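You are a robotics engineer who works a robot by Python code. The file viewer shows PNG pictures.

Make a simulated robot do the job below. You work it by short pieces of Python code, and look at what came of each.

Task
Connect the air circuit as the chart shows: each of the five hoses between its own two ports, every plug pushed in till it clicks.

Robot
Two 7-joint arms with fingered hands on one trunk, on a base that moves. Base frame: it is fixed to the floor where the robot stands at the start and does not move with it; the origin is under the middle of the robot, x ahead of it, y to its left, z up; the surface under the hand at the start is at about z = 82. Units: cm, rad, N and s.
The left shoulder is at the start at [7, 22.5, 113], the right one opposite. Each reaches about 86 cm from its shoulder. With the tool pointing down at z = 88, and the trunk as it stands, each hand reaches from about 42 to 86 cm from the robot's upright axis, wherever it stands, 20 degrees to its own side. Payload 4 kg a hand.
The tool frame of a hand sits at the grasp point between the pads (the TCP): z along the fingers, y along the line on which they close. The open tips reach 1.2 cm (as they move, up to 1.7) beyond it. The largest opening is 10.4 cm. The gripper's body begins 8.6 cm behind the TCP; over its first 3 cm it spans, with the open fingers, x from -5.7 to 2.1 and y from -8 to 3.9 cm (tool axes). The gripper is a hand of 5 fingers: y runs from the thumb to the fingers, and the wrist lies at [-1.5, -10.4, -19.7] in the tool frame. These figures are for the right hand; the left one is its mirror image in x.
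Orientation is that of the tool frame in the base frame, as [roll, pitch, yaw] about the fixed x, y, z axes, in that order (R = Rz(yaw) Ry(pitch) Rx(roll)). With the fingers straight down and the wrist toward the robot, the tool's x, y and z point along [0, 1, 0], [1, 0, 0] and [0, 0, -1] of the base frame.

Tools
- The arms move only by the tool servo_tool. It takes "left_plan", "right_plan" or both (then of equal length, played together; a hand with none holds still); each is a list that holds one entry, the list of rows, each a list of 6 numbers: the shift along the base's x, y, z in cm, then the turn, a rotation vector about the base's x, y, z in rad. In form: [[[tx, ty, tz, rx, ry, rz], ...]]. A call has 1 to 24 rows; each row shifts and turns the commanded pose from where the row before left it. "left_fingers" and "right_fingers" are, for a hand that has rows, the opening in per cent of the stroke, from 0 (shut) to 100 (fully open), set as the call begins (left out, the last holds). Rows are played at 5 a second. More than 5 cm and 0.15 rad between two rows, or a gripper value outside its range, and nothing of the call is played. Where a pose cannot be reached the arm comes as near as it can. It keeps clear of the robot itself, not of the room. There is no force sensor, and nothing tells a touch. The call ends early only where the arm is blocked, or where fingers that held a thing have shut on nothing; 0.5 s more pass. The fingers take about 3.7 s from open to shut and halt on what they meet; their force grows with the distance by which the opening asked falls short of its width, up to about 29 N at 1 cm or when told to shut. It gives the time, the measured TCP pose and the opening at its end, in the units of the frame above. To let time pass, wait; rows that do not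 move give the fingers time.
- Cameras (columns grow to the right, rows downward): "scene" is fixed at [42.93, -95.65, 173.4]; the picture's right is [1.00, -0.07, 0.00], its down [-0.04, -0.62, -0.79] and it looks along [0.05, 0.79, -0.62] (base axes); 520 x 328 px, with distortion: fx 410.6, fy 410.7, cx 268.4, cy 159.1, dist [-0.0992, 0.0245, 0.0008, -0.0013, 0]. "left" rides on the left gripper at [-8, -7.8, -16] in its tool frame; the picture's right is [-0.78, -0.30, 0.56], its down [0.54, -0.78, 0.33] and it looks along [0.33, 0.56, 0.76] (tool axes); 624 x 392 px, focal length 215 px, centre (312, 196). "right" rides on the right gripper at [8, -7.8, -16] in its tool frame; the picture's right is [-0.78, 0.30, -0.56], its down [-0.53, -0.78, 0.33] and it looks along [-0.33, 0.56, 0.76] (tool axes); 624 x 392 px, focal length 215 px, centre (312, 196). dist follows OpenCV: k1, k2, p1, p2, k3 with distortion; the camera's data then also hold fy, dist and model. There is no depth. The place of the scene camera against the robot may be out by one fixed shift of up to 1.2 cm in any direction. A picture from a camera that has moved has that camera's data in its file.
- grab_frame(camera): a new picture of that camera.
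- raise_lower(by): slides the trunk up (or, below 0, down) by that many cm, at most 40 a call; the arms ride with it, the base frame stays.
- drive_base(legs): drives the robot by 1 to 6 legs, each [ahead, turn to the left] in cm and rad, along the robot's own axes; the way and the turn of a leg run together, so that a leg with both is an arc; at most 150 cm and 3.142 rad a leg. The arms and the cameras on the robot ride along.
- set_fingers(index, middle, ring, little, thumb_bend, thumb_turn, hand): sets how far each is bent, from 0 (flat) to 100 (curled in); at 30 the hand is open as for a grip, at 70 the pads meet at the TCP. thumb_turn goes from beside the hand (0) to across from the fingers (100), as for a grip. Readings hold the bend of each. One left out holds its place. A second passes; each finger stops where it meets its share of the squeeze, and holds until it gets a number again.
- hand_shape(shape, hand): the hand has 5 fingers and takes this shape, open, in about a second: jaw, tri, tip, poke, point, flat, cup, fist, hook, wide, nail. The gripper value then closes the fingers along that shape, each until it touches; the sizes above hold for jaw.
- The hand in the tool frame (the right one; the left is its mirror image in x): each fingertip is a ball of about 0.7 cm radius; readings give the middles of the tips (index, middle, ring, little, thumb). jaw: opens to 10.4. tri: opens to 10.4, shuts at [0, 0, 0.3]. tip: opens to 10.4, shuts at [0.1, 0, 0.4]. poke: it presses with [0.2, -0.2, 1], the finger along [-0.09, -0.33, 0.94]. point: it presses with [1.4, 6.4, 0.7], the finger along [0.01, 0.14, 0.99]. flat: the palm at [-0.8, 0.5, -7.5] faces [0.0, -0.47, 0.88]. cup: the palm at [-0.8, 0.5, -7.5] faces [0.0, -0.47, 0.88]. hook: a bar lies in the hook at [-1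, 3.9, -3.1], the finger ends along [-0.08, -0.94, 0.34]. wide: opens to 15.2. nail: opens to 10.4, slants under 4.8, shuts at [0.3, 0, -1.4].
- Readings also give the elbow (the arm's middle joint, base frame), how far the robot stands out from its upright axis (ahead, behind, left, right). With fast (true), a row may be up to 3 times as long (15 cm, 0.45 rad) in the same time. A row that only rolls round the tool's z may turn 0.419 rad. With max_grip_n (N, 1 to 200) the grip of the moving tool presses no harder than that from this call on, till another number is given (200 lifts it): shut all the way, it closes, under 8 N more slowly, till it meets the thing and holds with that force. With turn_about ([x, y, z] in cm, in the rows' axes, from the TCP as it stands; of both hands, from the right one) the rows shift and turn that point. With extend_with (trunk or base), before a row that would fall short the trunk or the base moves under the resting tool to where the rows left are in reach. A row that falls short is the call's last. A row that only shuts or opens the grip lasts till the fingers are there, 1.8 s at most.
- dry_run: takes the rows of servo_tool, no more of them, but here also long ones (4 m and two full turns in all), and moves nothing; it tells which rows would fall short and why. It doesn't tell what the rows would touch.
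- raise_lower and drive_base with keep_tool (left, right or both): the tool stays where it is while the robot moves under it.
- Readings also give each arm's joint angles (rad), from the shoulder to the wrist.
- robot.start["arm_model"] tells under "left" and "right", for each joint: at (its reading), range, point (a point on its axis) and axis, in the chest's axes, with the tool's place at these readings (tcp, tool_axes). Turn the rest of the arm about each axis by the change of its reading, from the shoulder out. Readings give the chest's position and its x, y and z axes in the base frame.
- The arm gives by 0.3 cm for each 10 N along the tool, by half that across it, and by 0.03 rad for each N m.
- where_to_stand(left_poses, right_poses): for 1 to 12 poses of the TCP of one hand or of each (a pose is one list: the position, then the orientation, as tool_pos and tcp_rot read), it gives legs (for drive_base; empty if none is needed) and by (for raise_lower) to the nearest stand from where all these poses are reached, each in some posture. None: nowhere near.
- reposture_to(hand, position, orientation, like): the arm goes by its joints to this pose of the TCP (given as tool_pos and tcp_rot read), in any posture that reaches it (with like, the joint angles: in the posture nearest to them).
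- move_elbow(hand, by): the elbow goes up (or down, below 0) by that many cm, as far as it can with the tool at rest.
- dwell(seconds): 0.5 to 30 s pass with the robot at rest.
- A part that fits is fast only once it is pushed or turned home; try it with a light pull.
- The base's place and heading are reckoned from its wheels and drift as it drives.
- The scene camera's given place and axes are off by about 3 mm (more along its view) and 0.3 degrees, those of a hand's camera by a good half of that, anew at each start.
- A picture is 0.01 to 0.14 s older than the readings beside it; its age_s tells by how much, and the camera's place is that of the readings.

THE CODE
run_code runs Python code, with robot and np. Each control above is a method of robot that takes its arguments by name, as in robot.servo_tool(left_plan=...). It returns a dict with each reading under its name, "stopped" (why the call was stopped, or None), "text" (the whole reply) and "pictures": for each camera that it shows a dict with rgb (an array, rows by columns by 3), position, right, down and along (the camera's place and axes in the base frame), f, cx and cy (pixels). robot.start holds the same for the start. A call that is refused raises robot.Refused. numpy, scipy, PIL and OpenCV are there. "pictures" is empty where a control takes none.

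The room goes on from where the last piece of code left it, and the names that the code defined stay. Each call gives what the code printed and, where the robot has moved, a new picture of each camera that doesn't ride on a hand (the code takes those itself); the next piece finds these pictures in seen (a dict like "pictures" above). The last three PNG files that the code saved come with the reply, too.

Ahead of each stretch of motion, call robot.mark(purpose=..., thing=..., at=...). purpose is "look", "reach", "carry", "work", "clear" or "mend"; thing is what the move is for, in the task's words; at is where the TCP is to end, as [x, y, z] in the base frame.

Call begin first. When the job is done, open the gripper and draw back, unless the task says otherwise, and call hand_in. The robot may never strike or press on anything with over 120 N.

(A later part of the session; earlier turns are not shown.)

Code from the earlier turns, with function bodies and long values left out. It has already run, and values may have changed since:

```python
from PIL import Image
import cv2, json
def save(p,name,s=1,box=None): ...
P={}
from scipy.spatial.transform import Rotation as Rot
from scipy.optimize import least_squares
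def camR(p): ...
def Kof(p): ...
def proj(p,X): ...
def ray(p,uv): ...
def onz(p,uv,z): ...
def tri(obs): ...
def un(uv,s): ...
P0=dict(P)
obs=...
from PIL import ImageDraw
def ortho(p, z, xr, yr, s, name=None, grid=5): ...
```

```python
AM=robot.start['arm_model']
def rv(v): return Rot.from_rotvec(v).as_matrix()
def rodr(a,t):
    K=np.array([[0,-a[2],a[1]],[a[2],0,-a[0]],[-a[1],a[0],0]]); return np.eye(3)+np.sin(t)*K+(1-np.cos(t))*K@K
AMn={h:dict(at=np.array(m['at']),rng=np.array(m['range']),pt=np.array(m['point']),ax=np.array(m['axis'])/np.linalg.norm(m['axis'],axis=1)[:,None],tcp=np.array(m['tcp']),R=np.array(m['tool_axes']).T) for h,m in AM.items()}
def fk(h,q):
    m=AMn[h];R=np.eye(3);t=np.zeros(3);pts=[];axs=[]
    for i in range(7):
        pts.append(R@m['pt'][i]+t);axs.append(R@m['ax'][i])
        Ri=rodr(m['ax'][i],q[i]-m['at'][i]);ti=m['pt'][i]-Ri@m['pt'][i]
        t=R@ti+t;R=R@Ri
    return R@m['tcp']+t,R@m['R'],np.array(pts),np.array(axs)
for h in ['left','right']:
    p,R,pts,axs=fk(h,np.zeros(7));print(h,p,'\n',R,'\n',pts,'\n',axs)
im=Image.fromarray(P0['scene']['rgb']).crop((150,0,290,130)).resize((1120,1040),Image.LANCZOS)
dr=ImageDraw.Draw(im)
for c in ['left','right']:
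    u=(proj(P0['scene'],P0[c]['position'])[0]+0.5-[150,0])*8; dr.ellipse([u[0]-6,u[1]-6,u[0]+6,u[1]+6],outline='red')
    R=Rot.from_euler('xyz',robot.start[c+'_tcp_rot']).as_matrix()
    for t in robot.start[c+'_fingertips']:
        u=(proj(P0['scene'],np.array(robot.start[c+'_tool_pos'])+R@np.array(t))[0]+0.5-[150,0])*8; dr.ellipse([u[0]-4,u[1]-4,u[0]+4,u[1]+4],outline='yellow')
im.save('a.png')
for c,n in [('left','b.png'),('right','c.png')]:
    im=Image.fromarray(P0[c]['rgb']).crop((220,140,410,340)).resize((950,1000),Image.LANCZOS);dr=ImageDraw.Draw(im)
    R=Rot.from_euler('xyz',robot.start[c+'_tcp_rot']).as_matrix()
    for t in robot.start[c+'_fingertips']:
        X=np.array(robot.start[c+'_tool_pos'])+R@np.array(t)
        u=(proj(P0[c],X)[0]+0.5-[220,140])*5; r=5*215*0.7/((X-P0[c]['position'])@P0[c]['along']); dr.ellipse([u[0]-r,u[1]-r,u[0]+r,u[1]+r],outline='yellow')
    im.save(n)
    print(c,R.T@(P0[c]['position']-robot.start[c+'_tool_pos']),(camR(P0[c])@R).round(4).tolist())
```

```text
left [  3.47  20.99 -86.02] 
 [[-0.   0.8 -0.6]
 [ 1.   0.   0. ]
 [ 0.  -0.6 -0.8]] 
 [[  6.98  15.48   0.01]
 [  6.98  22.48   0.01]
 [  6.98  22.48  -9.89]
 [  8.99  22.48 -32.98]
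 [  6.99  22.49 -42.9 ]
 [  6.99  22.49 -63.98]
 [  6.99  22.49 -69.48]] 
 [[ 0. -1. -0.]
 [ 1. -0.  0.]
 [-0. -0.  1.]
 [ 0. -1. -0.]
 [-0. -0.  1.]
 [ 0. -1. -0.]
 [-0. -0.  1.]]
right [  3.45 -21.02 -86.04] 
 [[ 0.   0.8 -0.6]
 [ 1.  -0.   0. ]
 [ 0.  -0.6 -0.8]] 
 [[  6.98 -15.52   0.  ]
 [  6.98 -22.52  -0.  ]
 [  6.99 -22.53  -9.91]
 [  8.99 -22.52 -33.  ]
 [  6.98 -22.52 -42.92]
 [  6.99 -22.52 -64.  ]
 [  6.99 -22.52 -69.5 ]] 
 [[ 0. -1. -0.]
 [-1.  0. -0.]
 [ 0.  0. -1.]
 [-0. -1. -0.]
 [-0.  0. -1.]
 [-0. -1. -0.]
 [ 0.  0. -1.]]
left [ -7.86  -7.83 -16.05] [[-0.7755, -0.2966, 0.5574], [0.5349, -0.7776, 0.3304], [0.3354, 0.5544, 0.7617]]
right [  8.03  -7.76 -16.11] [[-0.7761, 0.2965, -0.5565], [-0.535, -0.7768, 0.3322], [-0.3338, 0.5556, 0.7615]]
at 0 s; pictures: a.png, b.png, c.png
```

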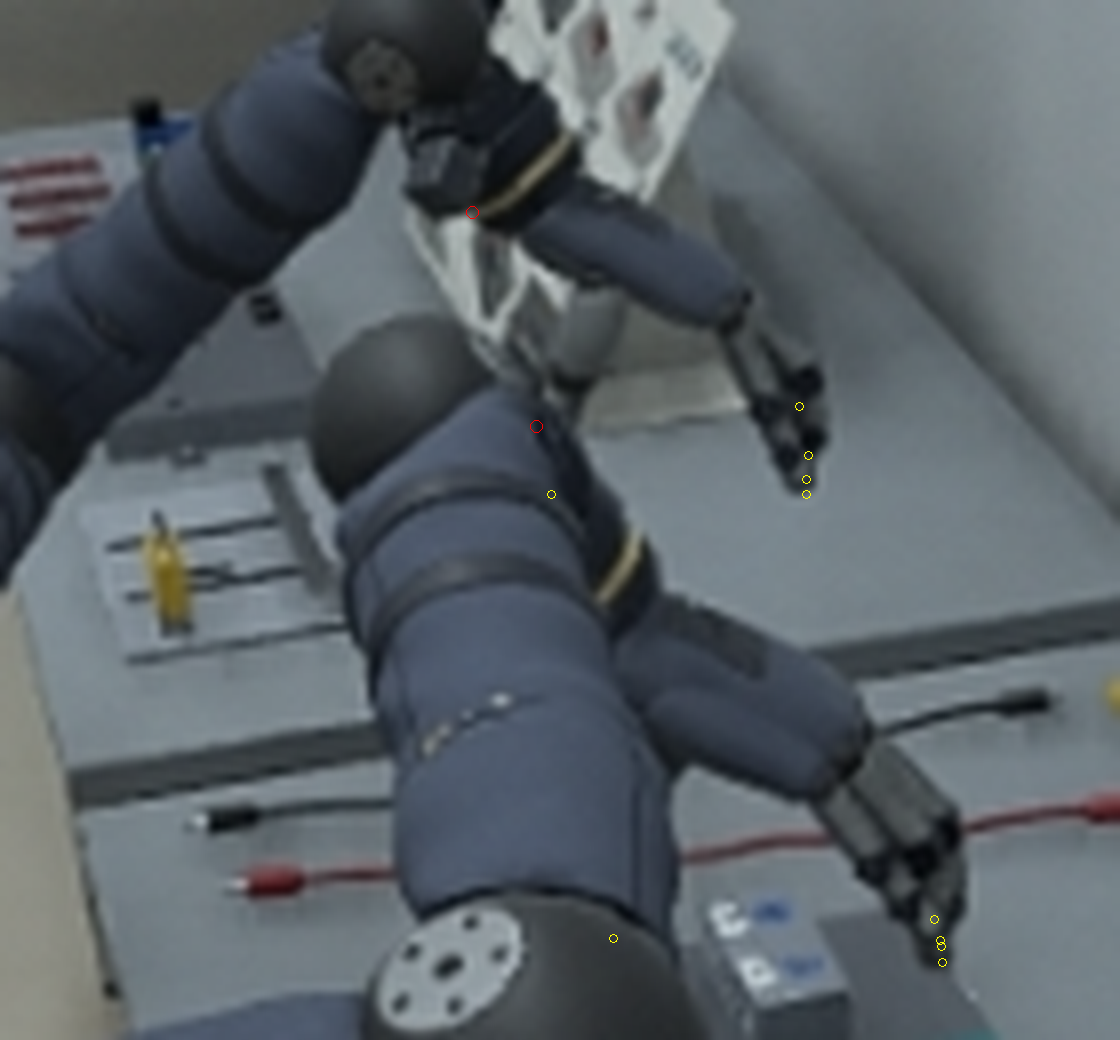

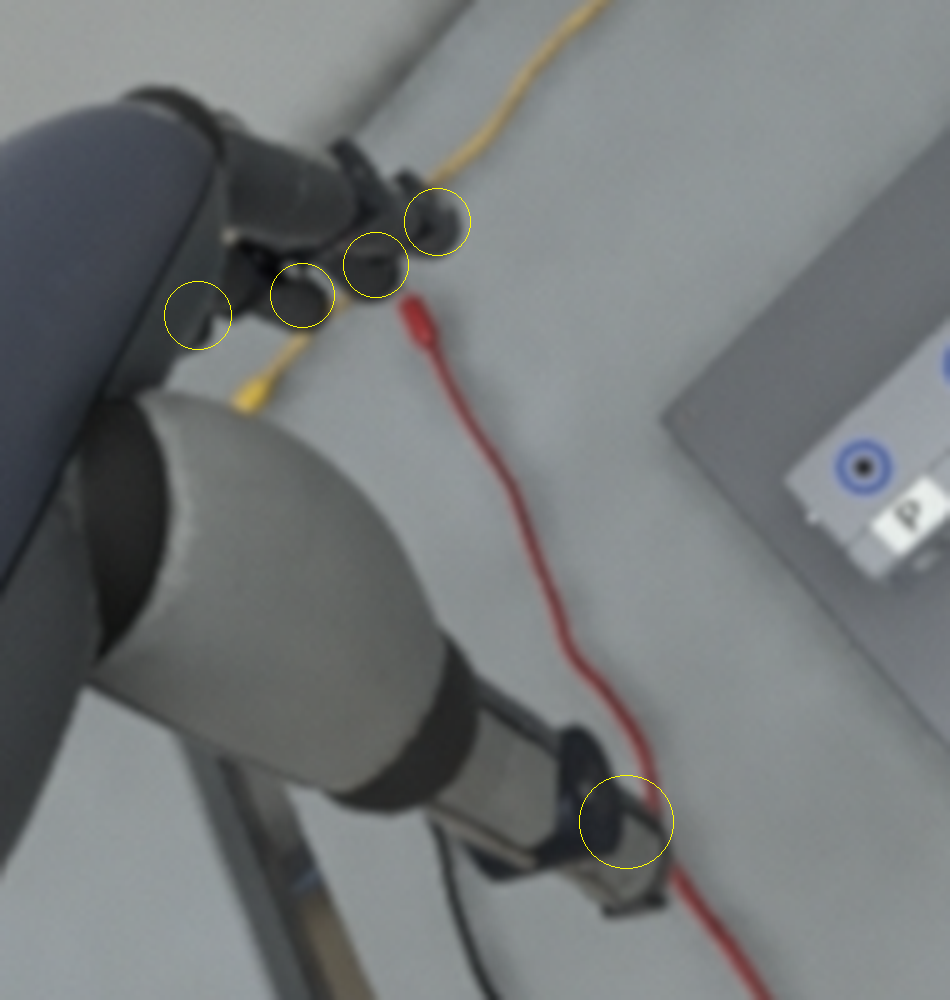

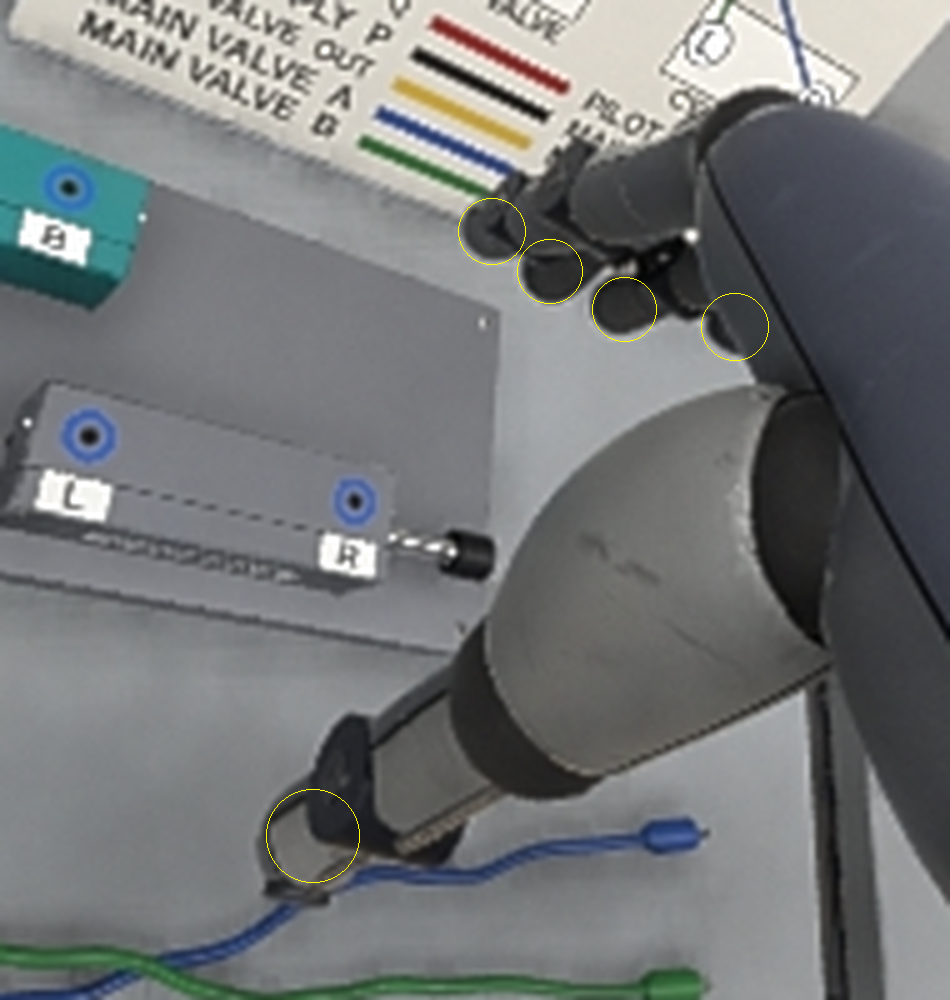

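```python
def rays(p,uv):
    d=p.get('dist',None)
    xy=cv2.undistortPoints(np.array(uv,float).reshape(-1,1,2),Kof(p),None if d is None else np.array(d,float))[:,0]
    v=np.c_[xy,np.ones(len(xy))]@camR(p); return v/np.linalg.norm(v,axis=1)[:,None]
def ringfit(p,X,rmax=1.35):
    X=np.array(X,float);c=proj(p,X)[0];H,W=p['rgb'].shape[:2]
    if (X-p['position'])@p['along']<3: return None
    th=np.linspace(0,2*np.pi,24);e=proj(p,X+np.c_[np.cos(th),np.sin(th),0*th]*(rmax+.6))
    e2=proj(p,X+np.c_[np.cos(th),np.sin(th),0*th]*1.1)
    if e2[:,0].min()<0 or e2[:,1].min()<0 or e2[:,0].max()>W-1 or e2[:,1].max()>H-1: return None
    u0,v0=np.maximum(np.floor(e.min(0)).astype(int),0);u1,v1=np.minimum(np.ceil(e.max(0)).astype(int),[W-1,H-1])
    U,V=np.meshgrid(np.arange(u0,u1+1),np.arange(v0,v1+1));uv=np.c_[U.ravel(),V.ravel()]
    v=rays(p,uv);Q=(p['position']+v*((X[2]-p['position'][2])/v[:,2])[:,None])[:,:2]
    col=p['rgb'][uv[:,1],uv[:,0]].astype(float);c=X[:2].copy();kn=np.linspace(0,rmax+.1,13)
    def mk(c):
        m=np.linalg.norm(Q-c,axis=1)<rmax;Qm=Q[m];cm=col[m]
        def res(c):
            r=np.linalg.norm(Qm-c,axis=1);B=np.maximum(0,1-np.abs(r[:,None]-kn)/(kn[1]));D=np.diff(np.eye(len(kn)),axis=0)*0.05
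            w=np.linalg.solve(B.T@B+D.T@D,B.T@cm);return (B@w-cm).ravel()
        return res,cm
    best=None
    for dx in [-.4,-.2,0,.2,.4]:
        for dy in [-.4,-.2,0,.2,.4]:
            res,cm=mk(c+[dx,dy]);s=(res(c+[dx,dy])**2).sum()/((cm-cm.mean(0))**2).sum()
            if best is None or s<best[0]: best=(s,c+[dx,dy])
    c=best[1]
    for it in range(2):
        res,cm=mk(c);s=least_squares(lambda d:res(c+d-1),[1,1.],diff_step=1e-2);c=c+s.x-1
    q=(s.fun**2).sum()/((cm-cm.mean(0))**2).sum()
    return proj(p,[c[0],c[1],X[2]])[0],q,c
PORT={k:np.array([*v,87.25]) for k,v in dict(P=(44.1,43.1),Q=(45.4,38.3),S=(53.3,28.4),X=(54.6,23.6),A=(55.9,18.8),B=(57.2,13.9),IN=(43.6,28.4),OUT=(45.7,20.6),L=(49,8.6),R=(51.9,-2)).items()}
for k in PORT:
    o=[]
    for c in ['left','right']:
        f=ringfit(P0[c],PORT[k])
        if f: o.append((P0[c],f[0])); print(k,c,f[2],round(f[1],3),end=' | ')
    print(tri(o) if len(o)>1 else '')
ortho(P0['right'],82.95,(22,35),(9,22),70,'a.png',1)
ortho(P0['right'],87.25,(40,49),(26,41),90,'b.png',1)
```

```text
P left [43.93 43.1 ] 0.008 | 
Q left [45.26 38.26] 0.012 | 
S left [53.19 28.46] 0.064 | S right [53.39 28.4 ] 0.029 | (array([53.36, 28.43, 87.12]), array([0.08, 0.08]))
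X left [54.5  23.61] 0.037 | X right [54.7 23.6] 0.021 | (array([54.63, 23.59, 87.19]), array([0.09, 0.09]))
A left [55.83 18.77] 0.052 | A right [56.02 18.79] 0.027 | (array([55.92, 18.77, 87.26]), array([0.08, 0.08]))
B left [57.16 13.93] 0.061 | B right [57.33 13.97] 0.025 | (array([57.2 , 13.96, 87.32]), array([0.08, 0.08]))
IN left [43.48 28.38] 0.013 | IN right [43.77 28.36] 0.027 | (array([43.65, 28.37, 87.14]), array([0.14, 0.14]))
OUT left [45.61 20.64] 0.024 | OUT right [45.87 20.66] 0.019 | (array([45.74, 20.64, 87.25]), array([0.13, 0.13]))
L left [48.94  8.53] 0.04 | L right [49.17  8.64] 0.024 | (array([48.99,  8.66, 87.43]), array([0.12, 0.12]))
R right [52.05 -1.94] 0.028 |
at 0 s; pictures: a.png, b.png
```

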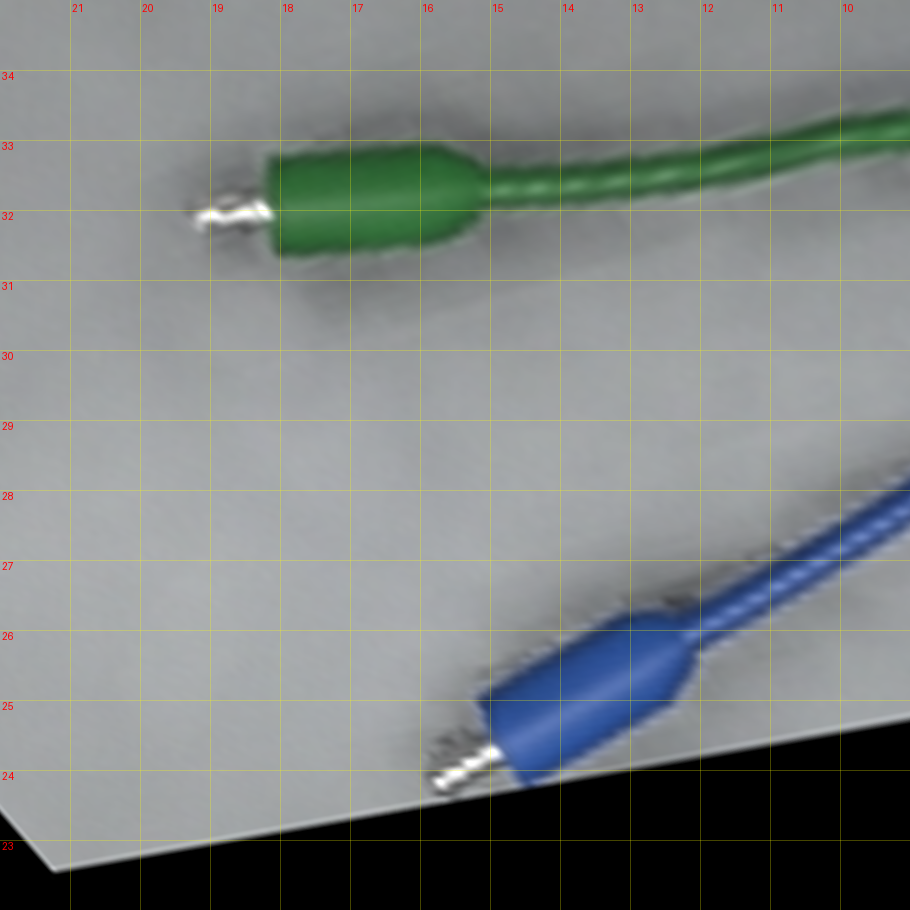

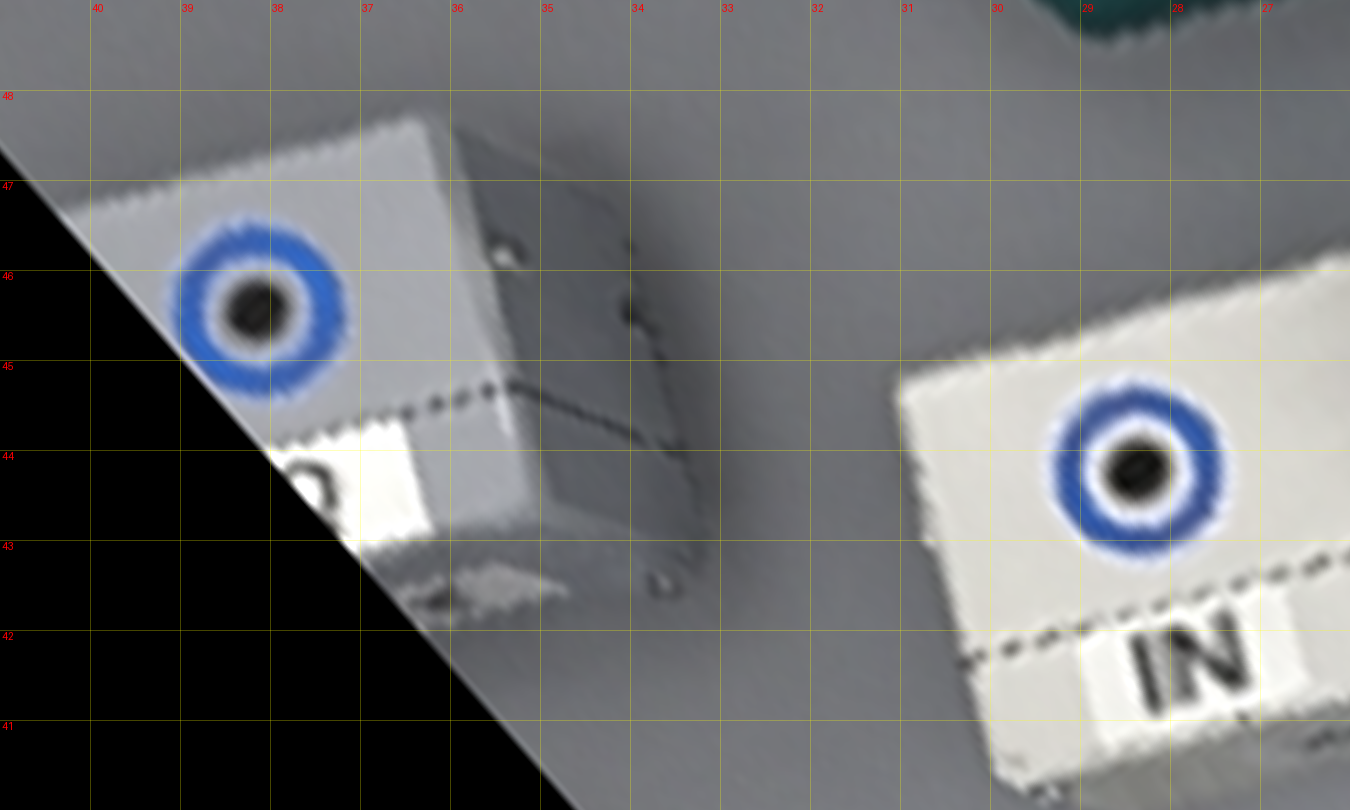

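```python
Z=np.array([0,0,1.]);SG={'right':1,'left':-1};AL=np.radians(48)
def unit(v): v=np.array(v,float);return v/np.linalg.norm(v)
def hd(deg): return np.array([np.cos(np.radians(deg)),np.sin(np.radians(deg)),0])
def Rpick(h,pdeg,a=None):
    a=AL if a is None else a;p=hd(pdeg);s=SG[h]
    z=np.sin(a)*p-np.cos(a)*Z;x=s*(-np.cos(a)*p-np.sin(a)*Z);return np.c_[x,np.cross(z,x),z]
def Rins(h,hdeg,a=None):
    a=AL if a is None else a;p=hd(hdeg);s=SG[h]
    z=np.cos(a)*p-np.sin(a)*Z;x=s*(np.cos(a)*Z+np.sin(a)*p);return np.c_[x,np.cross(z,x),z]
WR={h:np.array([-1.5*SG[h],-10.42,-19.73]) for h in SG}
F0={h:fk(h,np.zeros(7)) for h in SG}
def wrap(a): return (a+np.pi)%(2*np.pi)-np.pi
def ikall(h,p,R,chest,n=72):
    _,R0,pts,axs=F0[h];S=pts[1];W=np.array(p)-chest+R@WR[h];d=np.linalg.norm(W-S)
    l1=np.hypot(33,2);l2=np.hypot(31,2);c=(d*d-l1*l1-l2*l2)/(2*l1*l2)
    if abs(c)>1: return []
    q4=np.arccos(c)+np.arctan2(2,33)+np.arctan2(2,31)
    w0=pts[3]+rodr(axs[3],q4)@(pts[5]-pts[3])-S;u=unit(W-S);cr=np.cross(unit(w0),u)
    Ra=rodr(unit(cr),np.arctan2(np.linalg.norm(cr),unit(w0)@u));out=[];rng=AMn[h]['rng'];s=-SG[h]
    for ph in np.linspace(0,2*np.pi,n,endpoint=False):
        Rs=rodr(u,ph)@Ra;e=Rot.from_matrix(Rs).as_euler('YXZ')
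        Rw=(Rs@rodr(axs[3],q4)).T@R@R0.T;w=Rot.from_matrix(Rw).as_euler('ZYZ')
        for e_ in [e,np.array([e[0]+np.pi,np.pi-e[1],e[2]+np.pi])]:
            for w_ in [w,np.array([w[0]+np.pi,-w[1],w[2]+np.pi])]:
                q=wrap(np.array([-e_[0],s*e_[1],s*e_[2],q4,s*w_[0],-w_[1],s*w_[2]]))
                m=np.minimum(q-rng[:,0],rng[:,1]-q).min()
                if m>0: out.append((m,q,S+Rs@(pts[3]-S)+chest,W+chest))
    return out
import warnings;warnings.filterwarnings('ignore')
PL=dict(g1=((32.1,16.9),95),g2=((41.1,-27.7),-77),b1=((24.9,13.8),122),b2=((47.1,-25.9),-71),r1=((17.5,55.5),180),r2=((62.9,59.9),8),k1=((14.3,62.5),187),k2=((59,72.5),10),y1=((79,28.5),-76),y2=((65,71.8),102))
def show(h,name,p,R,cz):
    o=[x for x in ikall(h,p,R,np.array([0,0,cz]),36) if x[2][2]>98]
    s=''
    for sg in [-1,1]:
        oo=[x for x in o if x[1][5]*sg>0]
        if oo:
            b=max(oo,key=lambda x:x[0]);s+=' | n%d m%.2f q%s e%s'%(len(oo),b[0],b[1].round(1),b[2].round(0))
        else: s+=' | none'
    print(h[0],name,'W',(np.array(p)+R@WR[h]).round(0),s)
for cz in [113,128]:
    print('chest',cz)
    for h,ks in [('left',['g1','b1','r1','r2','k1','k2','y2']),('right',['g2','b2'])]:
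        for k in ks: show(h,k,[*PL[k][0],83],Rpick(h,PL[k][1]),cz)
    for h,k,ds in [('right','B',[60,90,120]),('right','R',[60,90,120]),('left','L',[-30,-60,-90,-120]),('left','X',[0,-30,-60,-90]),('left','P',[30,0,-30,-60,-90])]:
        for d in ds: show(h,k+str(d),PORT[k]+[0,0,2],Rins(h,d),cz)
```

```text
7 q[ 1.7 -0.2 -2.2  2.1 -1.4  1.8 -0.6] e[ 39.  16. 116.]
l r1 W [31. 45. 97.]  | n15 m0.43 q[-0.7  2.1 -0.3  2.1  1.4 -1.4  2. ] e[ 19.  51. 125.] | n14 m0.43 q[-0.7  2.1 -0.3  2.1 -1.7  1.4 -1.2] e[ 19.  51. 125.]
l r2 W [48. 68. 97.]  | n23 m0.38 q[ 0.9  0.9 -0.2  0.4  1.7 -1.3 -2.6] e[ 25.  48. 102.] | n26 m0.38 q[ 0.9  0.9 -0.2  0.4 -1.4  1.3  0.5] e[ 25.  48. 102.]
l k1 W [29. 54. 97.]  | n22 m0.56 q[-0.4  2.  -0.6  1.9  1.4 -1.4  1.8] e[ 13.  53. 124.] | n21 m0.56 q[-0.4  2.  -0.6  1.9 -1.8  1.4 -1.4] e[ 13.  53. 124.]
l k2 W [44. 80. 97.]  | none | none
l y2 W [58. 56. 97.]  | n28 m0.48 q[ 1.   0.6 -0.2  0.5 -0.2 -0.7 -0.2] e[ 30.  42. 100.] | n22 m0.48 q[1.4 0.3 1.9 0.5 1.1 0.3 2.5] e[ 37.  35. 106.]
r g2 W [ 28. -17.  97.]  | n5 m0.11 q[ 1.6  0.7 -2.3  2.4  0.3 -1.9  1.4] e[ 33. -43. 113.] | n2 m0.09 q[ 1.7  0.6 -2.5  2.4 -2.7  1.8 -1.6] e[ 35. -40. 116.]
r b2 W [ 33. -16.  97.]  | n5 m0.25 q[ 1.6  0.7 -2.3  2.3  0.3 -1.7  1.2] e[ 33. -43. 114.] | n2 m0.12 q[ 1.8  0.6 -2.4  2.3 -2.7  1.6 -1.8] e[ 35. -40. 117.]
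r B60 W [ 41.   7. 103.]  | n7 m0.51 q[ 1.3  0.1 -1.6  1.7  0.4 -1.4  2.4] e[ 39. -24. 104.] | n9 m0.38 q[ 1.8 -0.  -2.1  1.7 -2.5  1.1 -0.2] e[ 40. -20. 118.]
r B90 W [ 47.  -0. 103.]  | n8 m0.70 q[ 1.3  0.3 -1.6  1.6  0.6 -0.8  1.9] e[ 38. -30. 106.] | n8 m0.35 q[ 1.5  0.3 -1.8  1.6 -2.5  0.7 -1. ] e[ 39. -30. 110.]
r B120 W [ 55.  -4. 103.]  | n9 m0.68 q[ 1.4  0.3 -1.6  1.3  1.7 -0.5  0.6] e[ 39. -30. 107.] | n10 m0.49 q[ 1.3  0.3 -1.4  1.3 -1.6  0.6 -2.5] e[ 38. -29. 104.]
r R60 W [ 36.  -9. 103.]  | n6 m0.34 q[ 1.4  0.6 -1.7  2.2  0.3 -1.4  2.5] e[ 34. -40. 107.] | n7 m0.15 q[ 2.   0.3 -2.4  2.2 -2.7  1.1  0. ] e[ 37. -32. 124.]
r R90 W [ 41. -16. 103.]  | n6 m0.46 q[ 1.7  0.8 -2.   2.1  0.5 -0.6  2.2] e[ 32. -44. 114.] | n5 m0.41 q[ 1.   0.8 -1.3  2.1 -2.5  0.8 -1.5] e[ 29. -45. 101.]
r R120 W [ 50. -20. 103.]  | n6 m0.77 q[ 1.5  0.8 -1.8  1.7  2.  -0.4  0.4] e[ 32. -44. 111.] | n7 m0.37 q[ 1.   0.7 -1.1  1.7 -1.6  0.8 -2.6] e[ 29. -43.  99.]
l L-30 W [ 31.   7. 103.]  | n6 m0.20 q[ 1.9  0.3 -2.3  2.3  0.8 -1.6 -2.8] e[ 38.  30. 123.] | n7 m0.25 q[ 1.8  0.4 -2.2  2.3 -2.5  1.7  0.2] e[ 38.  32. 119.]
l L-60 W [ 33.  16. 103.]  | n5 m0.17 q[ 0.9  0.8 -1.3  2.3  0.3 -1.4  2.2] e[ 26.  46. 100.] | n3 m0.01 q[ 1.6  0.8 -2.1  2.3 -2.8  1.2 -0.4] e[ 31.  45. 114.]
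l L-90 W [ 39.  23. 103.]  | n7 m0.33 q[ 0.7  1.  -0.9  2.2  0.8 -0.9  1.4] e[21. 48. 99.] | n6 m0.33 q[ 0.7  1.  -0.9  2.2 -2.3  0.9 -1.7] e[21. 48. 99.]
l L-120 W [ 47.  26. 103.]  | n6 m0.66 q[ 0.9  0.9 -1.   1.9  1.7 -0.8  0.4] e[ 25.  47. 100.] | n6 m0.25 q[ 0.9  0.9 -1.   1.9 -1.5  0.8 -2.8] e[ 25.  47. 100.]
l X0 W [ 40.  13. 103.]  | n3 m0.19 q[ 1.9  0.5 -2.3  2.1  0.9 -1.6 -2.8] e[ 35.  38. 121.] | n5 m0.25 q[ 1.8  0.6 -2.2  2.1 -2.3  1.8  0.2] e[ 35.  40. 118.]
l X-30 W [ 37.  22. 103.]  | n6 m0.28 q[ 0.7  0.9 -0.9  2.2  0.2 -1.6  2.3] e[21. 48. 98.] | n6 m0.15 q[ 2.   0.8 -2.4  2.2 -2.7  1.3 -0.1] e[ 29.  46. 120.]
l X-60 W [ 38.  31. 103.]  | n8 m0.36 q[ 0.5  1.2 -0.7  2.1  0.6 -0.9  1.8] e[ 16.  52. 101.] | n4 m0.29 q[ 0.5  1.2 -0.7  2.1 -2.6  0.9 -1.4] e[ 16.  52. 101.]
l X-90 W [ 44.  38. 103.]  | n12 m0.65 q[ 0.5  1.1 -0.5  1.9  1.4 -0.8  0.7] e[ 16.  51. 100.] | n11 m0.56 q[ 1.1  1.3 -1.3  1.9 -1.5  0.5 -2.4] e[ 18.  53. 108.]
l P30 W [ 37.  27. 103.]  | n5 m0.22 q[-0.9  2.3  0.4  2.2  1.  -1.6 -2.6] e[ 27.  46. 125.] | n5 m0.22 q[-0.9  2.3  0.4  2.2 -2.1  1.6  0.6] e[ 27.  46. 125.]
l P0 W [ 30.  33. 103.]  | n9 m0.11 q[-0.2  1.3 -0.1  2.4  0.2 -1.7  2.6] e[  7.  54. 102.] | n7 m0.11 q[-0.6  1.9  0.1  2.4 -2.7  1.4  0.1] e[ 15.  54. 120.]
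l P-30 W [ 26.  41. 103.]  | n23 m0.18 q[-0.8  1.1  0.6  2.3  0.5 -1.   1.9] e[ -3.  52. 102.] | n16 m0.18 q[2.1 0.1 2.4 2.3 2.6 1.2 1.6] e[ 36.  26. 128.]
l P-60 W [ 28.  50. 103.]  | n25 m0.45 q[ 1.9  1.9 -2.1  2.1  1.4 -0.4  0.9] e[ -2.  54. 109.] | n26 m0.45 q[ 1.9  1.9 -2.1  2.1 -1.8  0.4 -2.2] e[ -2.  54. 109.]
l P-90 W [ 34.  57. 103.]  | n21 m0.78 q[-0.4  1.1  0.5  1.7  1.9 -1.1  0. ] e[ 3. 52. 99.] | n18 m0.69 q[ 0.   1.9 -0.6  1.7  0.   0.6  2.3] e[  9.  55. 121.]
chest 128
l g1 W [23.  2. 97.]  | n3 m0.18 q[-0.5 -0.2 -0.5  1.9 -1.4 -1.3  0.3] e[-6. 14. 99.] | n3 m0.16 q[-0.5 -0.2 -0.5  1.9  1.8  1.3 -2.8] e[-6. 14. 99.]
l b1 W [23. -3. 97.]  | n4 m0.15 q[ 1.3 -0.2 -2.4  1.8  1.4 -1.8  2.4] e[ 37.  16. 117.] | n4 m0.15 q[ 1.3 -0.2 -2.4  1.8 -1.7  1.8 -0.7] e[ 37.  16. 117.]
l r1 W [31. 45. 97.]  | n14 m0.36 q[ 1.1  1.3 -2.1  1.7  1.  -1.6  2. ] e[ 15.  54. 122.] | n15 m0.36 q[ 1.1  1.3 -2.1  1.7 -2.1  1.6 -1.2] e[ 15.  54. 122.]
l r2 W [48. 68. 97.]  | none | none
l k1 W [29. 54. 97.]  | n20 m0.45 q[ 1.1  0.1  2.1  1.5 -2.3 -0.5  0.5] e[ 36.  27. 112.] | n19 m0.41 q[ 0.4  1.4 -1.4  1.5 -2.2  1.6 -1.4] e[ 10.  55. 122.]
l k2 W [44. 80. 97.]  | none | none
l y2 W [58. 56. 97.]  | none | none
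r g2 W [ 28. -17.  97.]  | n11 m0.50 q[ 0.1  0.7 -0.9  2.  -0.6 -1.5  0.5] e[ 10. -42. 101.] | n7 m0.28 q[ 0.1  0.7 -0.9  2.   2.6  1.5 -2.6] e[ 10. -42. 101.]
r b2 W [ 33. -16.  97.]  | n10 m0.62 q[ 0.2  0.6 -0.9  1.9 -0.5 -1.4  0.5] e[ 14. -41. 101.] | n4 m0.20 q[ 0.2  0.6 -0.9  1.9  2.7  1.4 -2.7] e[ 14. -41. 101.]
r B60 W [ 41.   7. 103.]  | n14 m0.47 q[ 0.9  0.1 -1.5  1.4 -0.  -1.2  2.4] e[ 33. -23. 107.] | n9 m0.18 q[ 0.3 -0.2 -0.7  1.4  2.7  1.  -1.5] e[ 18. -14.  98.]
r B90 W [ 47.  -0. 103.]  | n16 m0.62 q[ 1.   0.2 -1.5  1.4  0.3 -0.6  1.8] e[ 34. -28. 109.] | n7 m0.07 q[ 0.7  0.2 -1.2  1.4 -2.8  0.7 -1.7] e[ 30. -26. 104.]
r B120 W [ 55.  -4. 103.]  | n15 m0.57 q[ 1.1  0.2 -1.6  1.   1.9 -0.4  0.2] e[ 37. -26. 114.] | n11 m0.38 q[ 1.4  0.1 -2.1  1.  -0.1  0.2  2.6] e[ 39. -24. 120.]
r R60 W [ 36.  -9. 103.]  | n9 m0.61 q[ 0.7  0.6 -1.4  1.9 -0.1 -1.2  2.3] e[ 26. -38. 106.] | none
r R90 W [ 41. -16. 103.]  | n10 m0.72 q[ 1.1  0.7 -1.8  1.8  0.1 -0.5  2.2] e[ 30. -42. 116.] | n7 m0.28 q[ 0.3  0.4 -0.6  1.8 -2.6  0.8 -2.3] e[ 16. -34.  99.]
r R120 W [ 50. -20. 103.]  | n14 m1.03 q[ 0.9  0.6 -1.3  1.5  1.7 -0.5  0.1] e[ 29. -41. 111.] | n8 m0.38 q[ 1.4  0.6 -2.2  1.5  0.1  0.2  2.2] e[ 35. -38. 123.]
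l L-30 W [ 31.   7. 103.]  | n8 m0.41 q[ 0.3  0.4 -1.1  2.  -0.4 -1.6  2.4] e[18. 35. 99.] | n5 m0.14 q[ 1.5  0.2 -2.4  2.  -2.7  1.6  0.4] e[ 39.  28. 124.]
l L-60 W [ 33.  16. 103.]  | n9 m0.46 q[ 0.1  0.6 -0.8  2.1 -0.1 -1.   1.8] e[ 12.  39. 100.] | none
l L-90 W [ 39.  23. 103.]  | n9 m0.61 q[ 0.1  0.5 -0.5  1.9  0.7 -0.8  0.8] e[ 12.  39. 100.] | n7 m0.44 q[ 0.1  0.5 -0.5  1.9 -2.4  0.8 -2.4] e[ 12.  39. 100.]
l L-120 W [ 47.  26. 103.]  | n12 m0.91 q[ 0.4  0.5 -0.5  1.6  1.4 -1.1  0. ] e[ 19.  38. 101.] | n6 m0.48 q[ 1.4  0.8 -2.1  1.6 -0.2  0.3  2.4] e[ 31.  45. 122.]
l X0 W [ 40.  13. 103.]  | n8 m0.26 q[ 0.3  0.4 -0.8  1.8 -0.4 -1.7  2.5] e[ 19.  35. 100.] | n6 m0.26 q[ 1.4  0.5 -2.2  1.8 -2.6  1.7  0.3] e[ 36.  38. 121.]
l X-30 W [ 37.  22. 103.]  | n8 m0.56 q[ 0.1  0.5 -0.5  2.  -0.3 -1.2  2. ] e[11. 38. 99.] | none
l X-60 W [ 38.  31. 103.]  | n10 m0.64 q[-0.   0.5 -0.2  1.9  0.4 -0.8  1.1] e[ 9. 39. 99.] | n4 m0.14 q[-0.   0.5 -0.2  1.9 -2.7  0.8 -2. ] e[ 9. 39. 99.]
l X-90 W [ 44.  38. 103.]  | n19 m0.91 q[ 0.2  0.6 -0.2  1.6  1.2 -0.9  0.2] e[ 13.  41. 102.] | n17 m0.57 q[ 1.3  1.1 -2.   1.6  0.1  0.1  2.2] e[ 23.  51. 122.]
l P30 W [ 37.  27. 103.]  | n8 m0.27 q[ 1.4  1.  -2.2  1.9  0.6 -1.7 -2.6] e[ 27.  49. 123.] | n6 m0.27 q[ 1.4  1.  -2.2  1.9 -2.5  1.7  0.5] e[ 27.  49. 123.]
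l P0 W [ 30.  33. 103.]  | n9 m0.42 q[-0.3  0.4  0.1  2.1 -0.4 -1.2  2. ] e[-1. 36. 99.] | n4 m0.08 q[-0.3  0.4  0.1  2.1  2.8  1.2 -1.1] e[-1. 36. 99.]
l P-30 W [ 26.  41. 103.]  | n15 m0.47 q[-0.4  0.4  0.4  2.   0.3 -0.8  1.2] e[-4. 35. 99.] | n3 m0.07 q[ 1.5  1.5 -2.5  2.   2.8  0.9 -0. ] e[ 11.  55. 126.]
l P-60 W [ 28.  50. 103.]  | n25 m0.71 q[-0.3  0.4  0.6  1.8  1.1 -1.   0.2] e[ 1. 36. 99.] | n22 m0.47 q[-0.7  1.1  0.2  1.8 -1.8  0.2 -2.4] e[ -0.  52. 116.]
l P-90 W [ 34.  57. 103.]  | n19 m0.93 q[-0.2  0.9  0.2  1.4  1.8 -1.  -0.3] e[  4.  49. 108.] | n21 m0.74 q[ 0.2  1.4 -0.9  1.4 -0.3  0.6  2.3] e[  9.  55. 122.]
at 0 s; pictures: none, as the robot has not moved
```

```python
def ony(p,uv,y):
    o,v=ray(p,uv); return o+v*(y-o[1])/v[1]
for uv,y in [((405,380),8),((352,420),-8),((350,300),0),((128,380),-12),((150,560),-8),((215,590),-8),((305,610),5),((272,615),-5),((630,900),0)]:
    print(uv,ony(P0['scene'],un(uv,3),y))
def show(h,name,p,R,ch,sg=-1):
    o=[x for x in ikall(h,p,R,np.array(ch),36) if x[2][2]>99 and x[1][5]*sg>0]
    s='none'
    if o:
        b=max(o,key=lambda x:x[0]);s='n%d m%.2f q%s e%s'%(len(o),b[0],b[1].round(1),(b[2]-[ch[0],ch[1],0]).round(0))
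    print(h[0],name,s)
for ch in [(0,0,136),(-14,0,120),(-14,0,130)]:
    print('chest',ch)
    for h,ks in [('left',['g1','b1']),('right',['g2','b2'])]:
        for k in ks:
            for z in [83,92]: show(h,k+' '+str(z),[*PL[k][0],z],Rpick(h,PL[k][1]),ch)
    for h,k,ds in [('right','L',[90,110]),('right','R',[105]),('left','B',[-75,-95]),('left','A',[-75])]:
        for d in ds: show(h,k+str(d),PORT[k]+[0,0,2],Rins(h,d),ch)
def eul(R): return Rot.from_matrix(R).as_euler('xyz')
def pose6(p,R): return [float(x) for x in [*p,*eul(R)]]
r=robot.where_to_stand(left_poses=[pose6([*PL[k][0],83],Rpick('left',PL[k][1])) for k in ['g1','b1']]+[pose6(PORT[k]+[0,0,2],Rins('left',-80)) for k in 'AB'],right_poses=[pose6([*PL[k][0],83],Rpick('right',PL[k][1])) for k in ['g2','b2']]+[pose6(PORT[k]+[0,0,2],Rins('right',100)) for k in 'LR'])
print(r['text'])
```

```text
(405, 380) [ 10.29   8.   106.56]
(352, 420) [ 10.02  -8.   113.05]
(350, 300) [  9.64   0.   120.27]
(128, 380) [ -5.5  -12.   120.66]
(150, 560) [-12.44  -8.    98.24]
(215, 590) [-7.47 -8.   94.14]
(305, 610) [-5.87  5.   78.83]
(272, 615) [-4.5  -5.   87.73]
(630, 900) [25.75  0.   27.26]
chest (0, 0, 136)
l g1 83 n13 m0.47 q[-0.2  0.1 -0.7  1.6 -1.1 -1.5  0.6] e[  1.  23. 104.]
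l g1 92 n8 m0.41 q[-0.3  0.  -0.7  2.  -1.2 -1.6  0.4] e[ -1.  21. 104.]
l b1 83 n6 m0.16 q[-0.3 -0.2 -0.6  1.5 -1.3 -1.7  0.9] e[ -2.  14. 105.]
l b1 92 n5 m0.16 q[ 1.3 -0.2 -2.4  1.8  1.4 -1.9  2.5] e[ 38.  16. 126.]
r g2 83 n17 m0.77 q[-0.2  0.4 -0.6  1.7 -0.8 -1.2  0.5] e[  4. -35. 105.]
r g2 92 n16 m0.47 q[ 0.1  0.7 -0.9  2.  -0.5 -1.5  0.5] e[ 10. -42. 110.]
r b2 83 n17 m0.87 q[ 0.1  0.5 -0.8  1.6 -0.7 -1.1  0.5] e[ 10. -36. 106.]
r b2 92 n17 m0.59 q[ 0.2  0.6 -0.9  1.9 -0.5 -1.4  0.4] e[ 14. -41. 109.]
r L90 n16 m0.79 q[ 0.8  0.4 -1.6  1.5 -0.  -0.6  2.1] e[ 29. -33. 113.]
r L110 n16 m0.80 q[ 0.8  0.4 -1.5  1.4  0.8 -0.3  1.1] e[ 30. -33. 115.]
r R105 n18 m1.00 q[ 0.9  0.6 -1.6  1.4  1.2 -0.2  0.8] e[ 28. -40. 118.]
l B-75 n18 m1.00 q[ 0.4  0.7 -0.9  1.5  0.4 -0.4  1.4] e[ 19.  42. 112.]
l B-95 n20 m1.12 q[ 0.6  0.7 -1.1  1.3  1.6 -0.3  0.2] e[ 23.  43. 115.]
l A-75 n18 m0.98 q[ 0.2  0.7 -0.6  1.5  0.7 -0.4  1. ] e[ 15.  42. 111.]
chest (-14, 0, 120)
l g1 83 n5 m0.22 q[ 1.5  0.1 -2.3  1.8  0.9 -1.8  1.7] e[ 40.  25. 118.]
l g1 92 n4 m0.20 q[ 1.8  0.2 -2.3  2.   1.1 -1.8  1.7] e[ 39.  27. 126.]
l b1 83 n4 m0.21 q[ 1.6 -0.1 -2.3  1.7  1.5 -1.8  2. ] e[ 40.  19. 119.]
l b1 92 n5 m0.19 q[ 1.9 -0.1 -2.4  1.8  1.7 -1.7  2. ] e[ 38.  17. 130.]
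r g2 83 n8 m0.49 q[ 1.3  0.7 -2.   1.8  0.2 -1.5  1.1] e[ 33. -42. 113.]
r g2 92 n8 m0.43 q[ 1.6  0.7 -2.   2.   0.4 -1.6  1. ] e[ 33. -44. 119.]
r b2 83 n8 m0.65 q[ 1.2  0.7 -1.8  1.7  0.2 -1.4  0.8] e[ 32. -41. 110.]
r b2 92 n9 m0.58 q[ 1.6  0.7 -2.   1.8  0.4 -1.4  0.9] e[ 34. -42. 119.]
r L90 n8 m0.74 q[ 1.3  0.3 -1.7  1.4  0.7 -0.5  1.8] e[ 37. -32. 110.]
r L110 n11 m0.70 q[ 1.3  0.3 -1.7  1.2  1.8 -0.4  0.5] e[ 38. -30. 111.]
r R105 n9 m0.90 q[ 1.2  0.5 -1.5  1.2  1.9 -0.5  0.3] e[ 35. -37. 110.]
l B-75 n9 m1.07 q[ 1.1  0.7 -1.4  1.3  1.  -0.5  1.3] e[ 32.  41. 109.]
l B-95 n23 m0.97 q[ 1.1  0.6 -1.2  1.   1.8 -0.6  0.2] e[ 33.  39. 108.]
l A-75 n11 m1.17 q[ 1.1  0.8 -1.4  1.3  1.1 -0.4  1.2] e[ 29.  44. 110.]
chest (-14, 0, 130)
l g1 83 n10 m0.22 q[ 1.2  0.2 -2.2  1.5  0.6 -1.8  1.6] e[ 37.  26. 117.]
l g1 92 n6 m0.22 q[ 1.5  0.1 -2.3  1.8  0.9 -1.8  1.7] e[ 40.  25. 127.]
l b1 83 n4 m0.15 q[ 1.3 -0.1 -2.4  1.4  1.3 -1.7  2. ] e[ 38.  18. 120.]
l b1 92 n4 m0.21 q[ 1.6 -0.1 -2.4  1.7  1.4 -1.8  2. ] e[ 40.  19. 128.]
r g2 83 n11 m0.76 q[ 0.3  0.4 -0.8  1.6 -0.5 -1.2  0.4] e[ 17. -36. 101.]
r g2 92 n13 m0.67 q[ 0.2  0.3 -0.5  1.8 -0.5 -1.3 -0. ] e[ 15. -31.  99.]
r b2 83 n13 m0.85 q[ 0.5  0.4 -1.   1.4 -0.3 -1.1  0.4] e[ 23. -35. 104.]
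r b2 92 n15 m0.75 q[ 0.4  0.4 -0.6  1.6 -0.4 -1.3  0. ] e[ 21. -33. 102.]
r L90 n16 m0.66 q[ 1.   0.3 -1.5  1.2  0.6 -0.4  1.6] e[ 34. -29. 112.]
r L110 n17 m0.59 q[ 1.   0.2 -1.5  0.9  1.9 -0.4  0.1] e[ 35. -27. 114.]
r R105 n20 m0.76 q[ 1.   0.4 -1.4  0.9  1.9 -0.5 -0. ] e[ 34. -32. 113.]
l B-75 n24 m0.96 q[ 1.1  0.6 -1.6  1.1  1.  -0.2  1.4] e[ 33.  38. 116.]
l B-95 n27 m0.64 q[ 0.8  0.3 -0.5  0.7  1.4 -0.8 -0.2] e[ 32.  31. 110.]
l A-75 n27 m1.06 q[ 1.   0.7 -1.4  1.1  1.2 -0.3  1. ] e[ 30.  41. 115.]
legs: []
by: 10.0
at 0 s; pictures: scene
```

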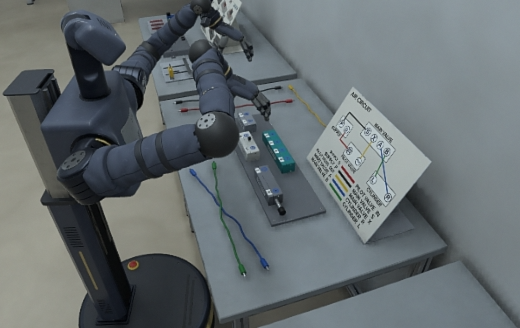

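```python
ST=dict(robot.start)
def upd(r):
    for k,v in r.items():
        if k not in('pictures','text'): ST[k]=v
    if r.get('stopped'): print('STOPPED',r['stopped'])
    return r
def cur(h): return np.array(ST[h+'_tool_pos'],float),Rot.from_euler('xyz',ST[h+'_tcp_rot']).as_matrix()
def stat(h):
    p,R=cur(h);t=np.array(ST[h+'_fingertips'])
    print(h,'t',ST['time_s'],'p',p,'q',np.array(ST[h+'_joint angles']),'el',np.array(ST[h+'_elbow']).round(0),'w',ST[h+'_gripper_width'],'idx',t[0],'th',t[4],'chest',ST['chest position'])
HS=np.array([[8.7,-8.9,-17.5,3.3],[-1.5,-10.4,-19.7,5],[-1.5,-5,-12.5,4.7],[-1.5,-1,-9.5,3.5],[0.5,-3.5,-6,2],[.8,2,-8,1.4],[-4.9,1,-8.8,1.3],[-1.1,.7,-1.9,.8],[-2.9,-.8,-2.3,.8],[-4.5,-.6,-3.6,.8],[-3,2.2,-3.4,.9],[-4.7,1.5,-4.4,.9],[-1.1,3.4,-3.2,.9]])
def spheres(h,p,R):
    S=HS.copy();S[:,0]*=SG[h];return S[:,:3]@R.T+p,S[:,3]
for cz in [134,138,142]:
    for k in ['g1','b1']:
        for z in [83,90]:
            o=[x for x in ikall('left',[*PL[k][0],z],Rpick('left',PL[k][1]),np.array([0,0,cz]),72) if x[1][5]<0 and x[1][0]<0.8 and x[2][1]>17]
            print(cz,k,z,[(round(x[0],2),x[2].round(0).tolist()) for x in sorted(o,key=lambda x:-x[0])[:3]])
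ch=np.array([0,0,138.]);q0=np.array(ST['right_joint angles'])
o=[x for x in ikall('right',[*PL['g2'][0],93],Rpick('right',-77),ch) if x[1][5]<0];b=max(o,key=lambda x:x[0]);print(b);qR=b[1]
for t in np.linspace(0,1,11):
    p,R,pts,_=fk('right',q0+(qR-q0)*t);c,r=spheres('right',p+ch,R);print(round(t,1),p+ch,'low',(c[:,2]-r).min().round(1),'el',pts[3]+ch)
```

```text
134 g1 83 [(np.float64(0.43), [-1.0, 22.0, 102.0]), (np.float64(0.43), [1.0, 24.0, 102.0]), (np.float64(0.38), [-2.0, 21.0, 102.0])]
134 g1 90 [(np.float64(0.41), [-1.0, 21.0, 102.0]), (np.float64(0.36), [-3.0, 20.0, 103.0]), (np.float64(0.34), [-0.0, 23.0, 102.0])]
134 b1 83 [(np.float64(0.05), [1.0, 18.0, 102.0])]
134 b1 90 []
138 g1 83 [(np.float64(0.45), [1.0, 23.0, 105.0]), (np.float64(0.45), [2.0, 24.0, 105.0]), (np.float64(0.41), [-0.0, 21.0, 106.0])]
138 g1 90 [(np.float64(0.43), [-1.0, 23.0, 106.0]), (np.float64(0.4), [-2.0, 21.0, 106.0]), (np.float64(0.36), [1.0, 24.0, 106.0])]
138 b1 83 [(np.float64(0.14), [2.0, 17.0, 106.0]), (np.float64(0.09), [3.0, 19.0, 105.0]), (np.float64(0.04), [4.0, 20.0, 105.0])]
138 b1 90 [(np.float64(0.04), [-0.0, 17.0, 106.0])]
142 g1 83 [(np.float64(0.49), [4.0, 24.0, 109.0]), (np.float64(0.46), [3.0, 23.0, 109.0]), (np.float64(0.44), [5.0, 25.0, 109.0])]
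142 g1 90 [(np.float64(0.45), [1.0, 24.0, 110.0]), (np.float64(0.43), [-0.0, 22.0, 110.0]), (np.float64(0.39), [2.0, 25.0, 109.0])]
142 b1 83 [(np.float64(0.19), [4.0, 17.0, 110.0]), (np.float64(0.14), [5.0, 18.0, 109.0]), (np.float64(0.12), [29.0, 19.0, 118.0])]
142 b1 90 [(np.float64(0.07), [1.0, 18.0, 110.0]), (np.float64(0.02), [3.0, 19.0, 109.0])]
(np.float64(0.49723927322593786), array([ 0.07,  0.68, -0.93,  2.02, -0.56, -1.5 ,  0.54]), array([ 10.17, -41.92, 111.42]), array([ 27.87, -16.74, 107.32]))
0.0 [ 43.66   6.04 135.12] low 136.2 el [ 37.44 -25.91 150.4 ]
0.1 [ 39.87  12.34 131.36] low 131.5 el [ 38.98 -27.62 144.57]
0.2 [ 36.64  17.16 132.02] low 129.3 el [ 39.33 -29.31 138.58]
0.3 [ 36.5   19.46 135.41] low 130.0 el [ 38.5  -30.99 132.71]
0.4 [ 40.34  18.65 138.61] low 130.7 el [ 36.54 -32.65 127.2 ]
0.5 [ 47.09  14.67 138.76] low 125.3 el [ 33.57 -34.28 122.26]
0.6 [ 54.19   7.96 134.23] low 115.8 el [ 29.75 -35.89 118.1 ]
0.7 [ 58.69  -0.65 125.18] low 107.9 el [ 25.27 -37.46 114.86]
0.8 [ 58.31 -10.11 113.45] low 102.3 el [ 20.36 -38.99 112.65]
0.9 [ 52.19 -19.41 101.8 ] low 98.2 el [ 15.24 -40.49 111.5 ]
1.0 [ 41.12 -27.7   93.01] low 94.3 el [ 10.17 -41.93 111.42]
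at 0 s; pictures: none, as the robot has not moved
```

```python
def ikw(h,p,R,base,n=36,sg=-1):
    Rb=rv([0,0,base[2]]);pb=np.array([base[0],base[1],0])
    o=ikall(h,Rb.T@(np.array(p)-pb),Rb.T@R,np.array([0,0,base[3]]),n)
    return [x for x in o if x[1][5]*sg>=0 and x[2][2]>98 and (-SG[h]*x[2][1]>20 or x[2][0]>22)]
def bm(h,p,R,base):
    o=ikw(h,p,R,base);return '%.2f'%max(x[0] for x in o) if o else ' -- '
for th in [-15,-25,-35]:
    for cz in [128,136]:
        b=(0,0,np.radians(th),cz);s='%d %d: '%(th,cz)
        for h,ks in [('left',['g1','b1']),('right',['g2','b2'])]:
            for k in ks: s+=k+' '+bm(h,[*PL[k][0],83],Rpick(h,PL[k][1]),b)+'/'+bm(h,[*PL[k][0],89],Rpick(h,PL[k][1]),b)+'  '
        for h,k,d in [('right','L',105),('right','R',105),('left','B',-75),('left','A',-75)]: s+=k+' '+bm(h,PORT[k]+[0,0,1],Rins(h,d),b)+'  '
        print(s)
    for cz in [114,122]:
        b=(0,0,np.radians(th),cz);s='%d %d: '%(th,cz);h='left'
        for k in ['r1','r2','k1','k2','y2']: s+=k+' '+bm(h,[*PL[k][0],83],Rpick(h,PL[k][1]),b)+'  '
        s+='y1B '+bm(h,[*PL['y1'][0],83],Rpick(h,104,-np.radians(30)),b)+' '
        for k,d in [('X',-75),('OUT',-75),('S',-90),('IN',-75),('Q',-75),('P',-75)]: s+=k+' '+bm(h,PORT[k]+[0,0,1],Rins(h,d),b)+'  '
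        print(s)
```

```text
-15 128: g1 0.03/0.02  b1 0.17/0.17  g2 0.61/0.47  b2 0.74/0.63  L 0.55  R 0.74  B 0.62  A 0.62  
-15 136: g1 0.45/0.39  b1 0.15/0.17  g2 0.79/0.71  b2 0.78/0.77  L 0.47  R 0.65  B 0.86  A 0.86  
-15 114: r1 0.42  r2 0.43  k1 0.64  k2  --   y2 0.79  y1B 0.96 X 0.37  OUT 0.07  S 0.59  IN 0.18  Q 0.48  P 0.53  
-15 122: r1 0.59  r2  --   k1 0.78  k2  --   y2 0.47  y1B 0.75 X 0.50  OUT 0.23  S 0.71  IN 0.33  Q 0.61  P 0.66  
-25 128: g1 0.34/0.21  b1 0.14/0.15  g2 0.64/0.55  b2 0.70/0.64  L 0.33  R 0.50  B 0.54  A 0.56  
-25 136: g1 0.42/0.38  b1 0.19/0.15  g2 0.71/0.70  b2 0.62/0.68  L 0.25  R 0.39  B 0.78  A 0.73  
-25 114: r1 0.43  r2 0.38  k1 0.62  k2  --   y2 0.86  y1B 1.11 X 0.32  OUT 0.04  S 0.51  IN 0.18  Q 0.50  P 0.53  
-25 122: r1 0.60  r2  --   k1 0.76  k2  --   y2 0.58  y1B 0.93 X 0.45  OUT 0.20  S 0.68  IN 0.33  Q 0.61  P 0.63  
-35 128: g1 0.34/0.14  b1 0.12/0.05  g2 0.63/0.59  b2 0.51/0.54  L 0.11  R 0.25  B 0.50  A 0.53  
-35 136: g1 0.41/0.35  b1 0.20/0.15  g2 0.56/0.61  b2 0.43/0.50  L  --   R 0.09  B 0.66  A 0.59  
-35 114: r1 0.48  r2 0.25  k1 0.66  k2  --   y2 0.84  y1B 1.03 X 0.31  OUT 0.04  S 0.52  IN 0.22  Q 0.46  P 0.51  
-35 122: r1 0.65  r2  --   k1 0.75  k2  --   y2 0.56  y1B 1.02 X 0.45  OUT 0.21  S 0.62  IN 0.37  Q 0.66  P 0.64
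at 0 s; pictures: none, as the robot has not moved
```

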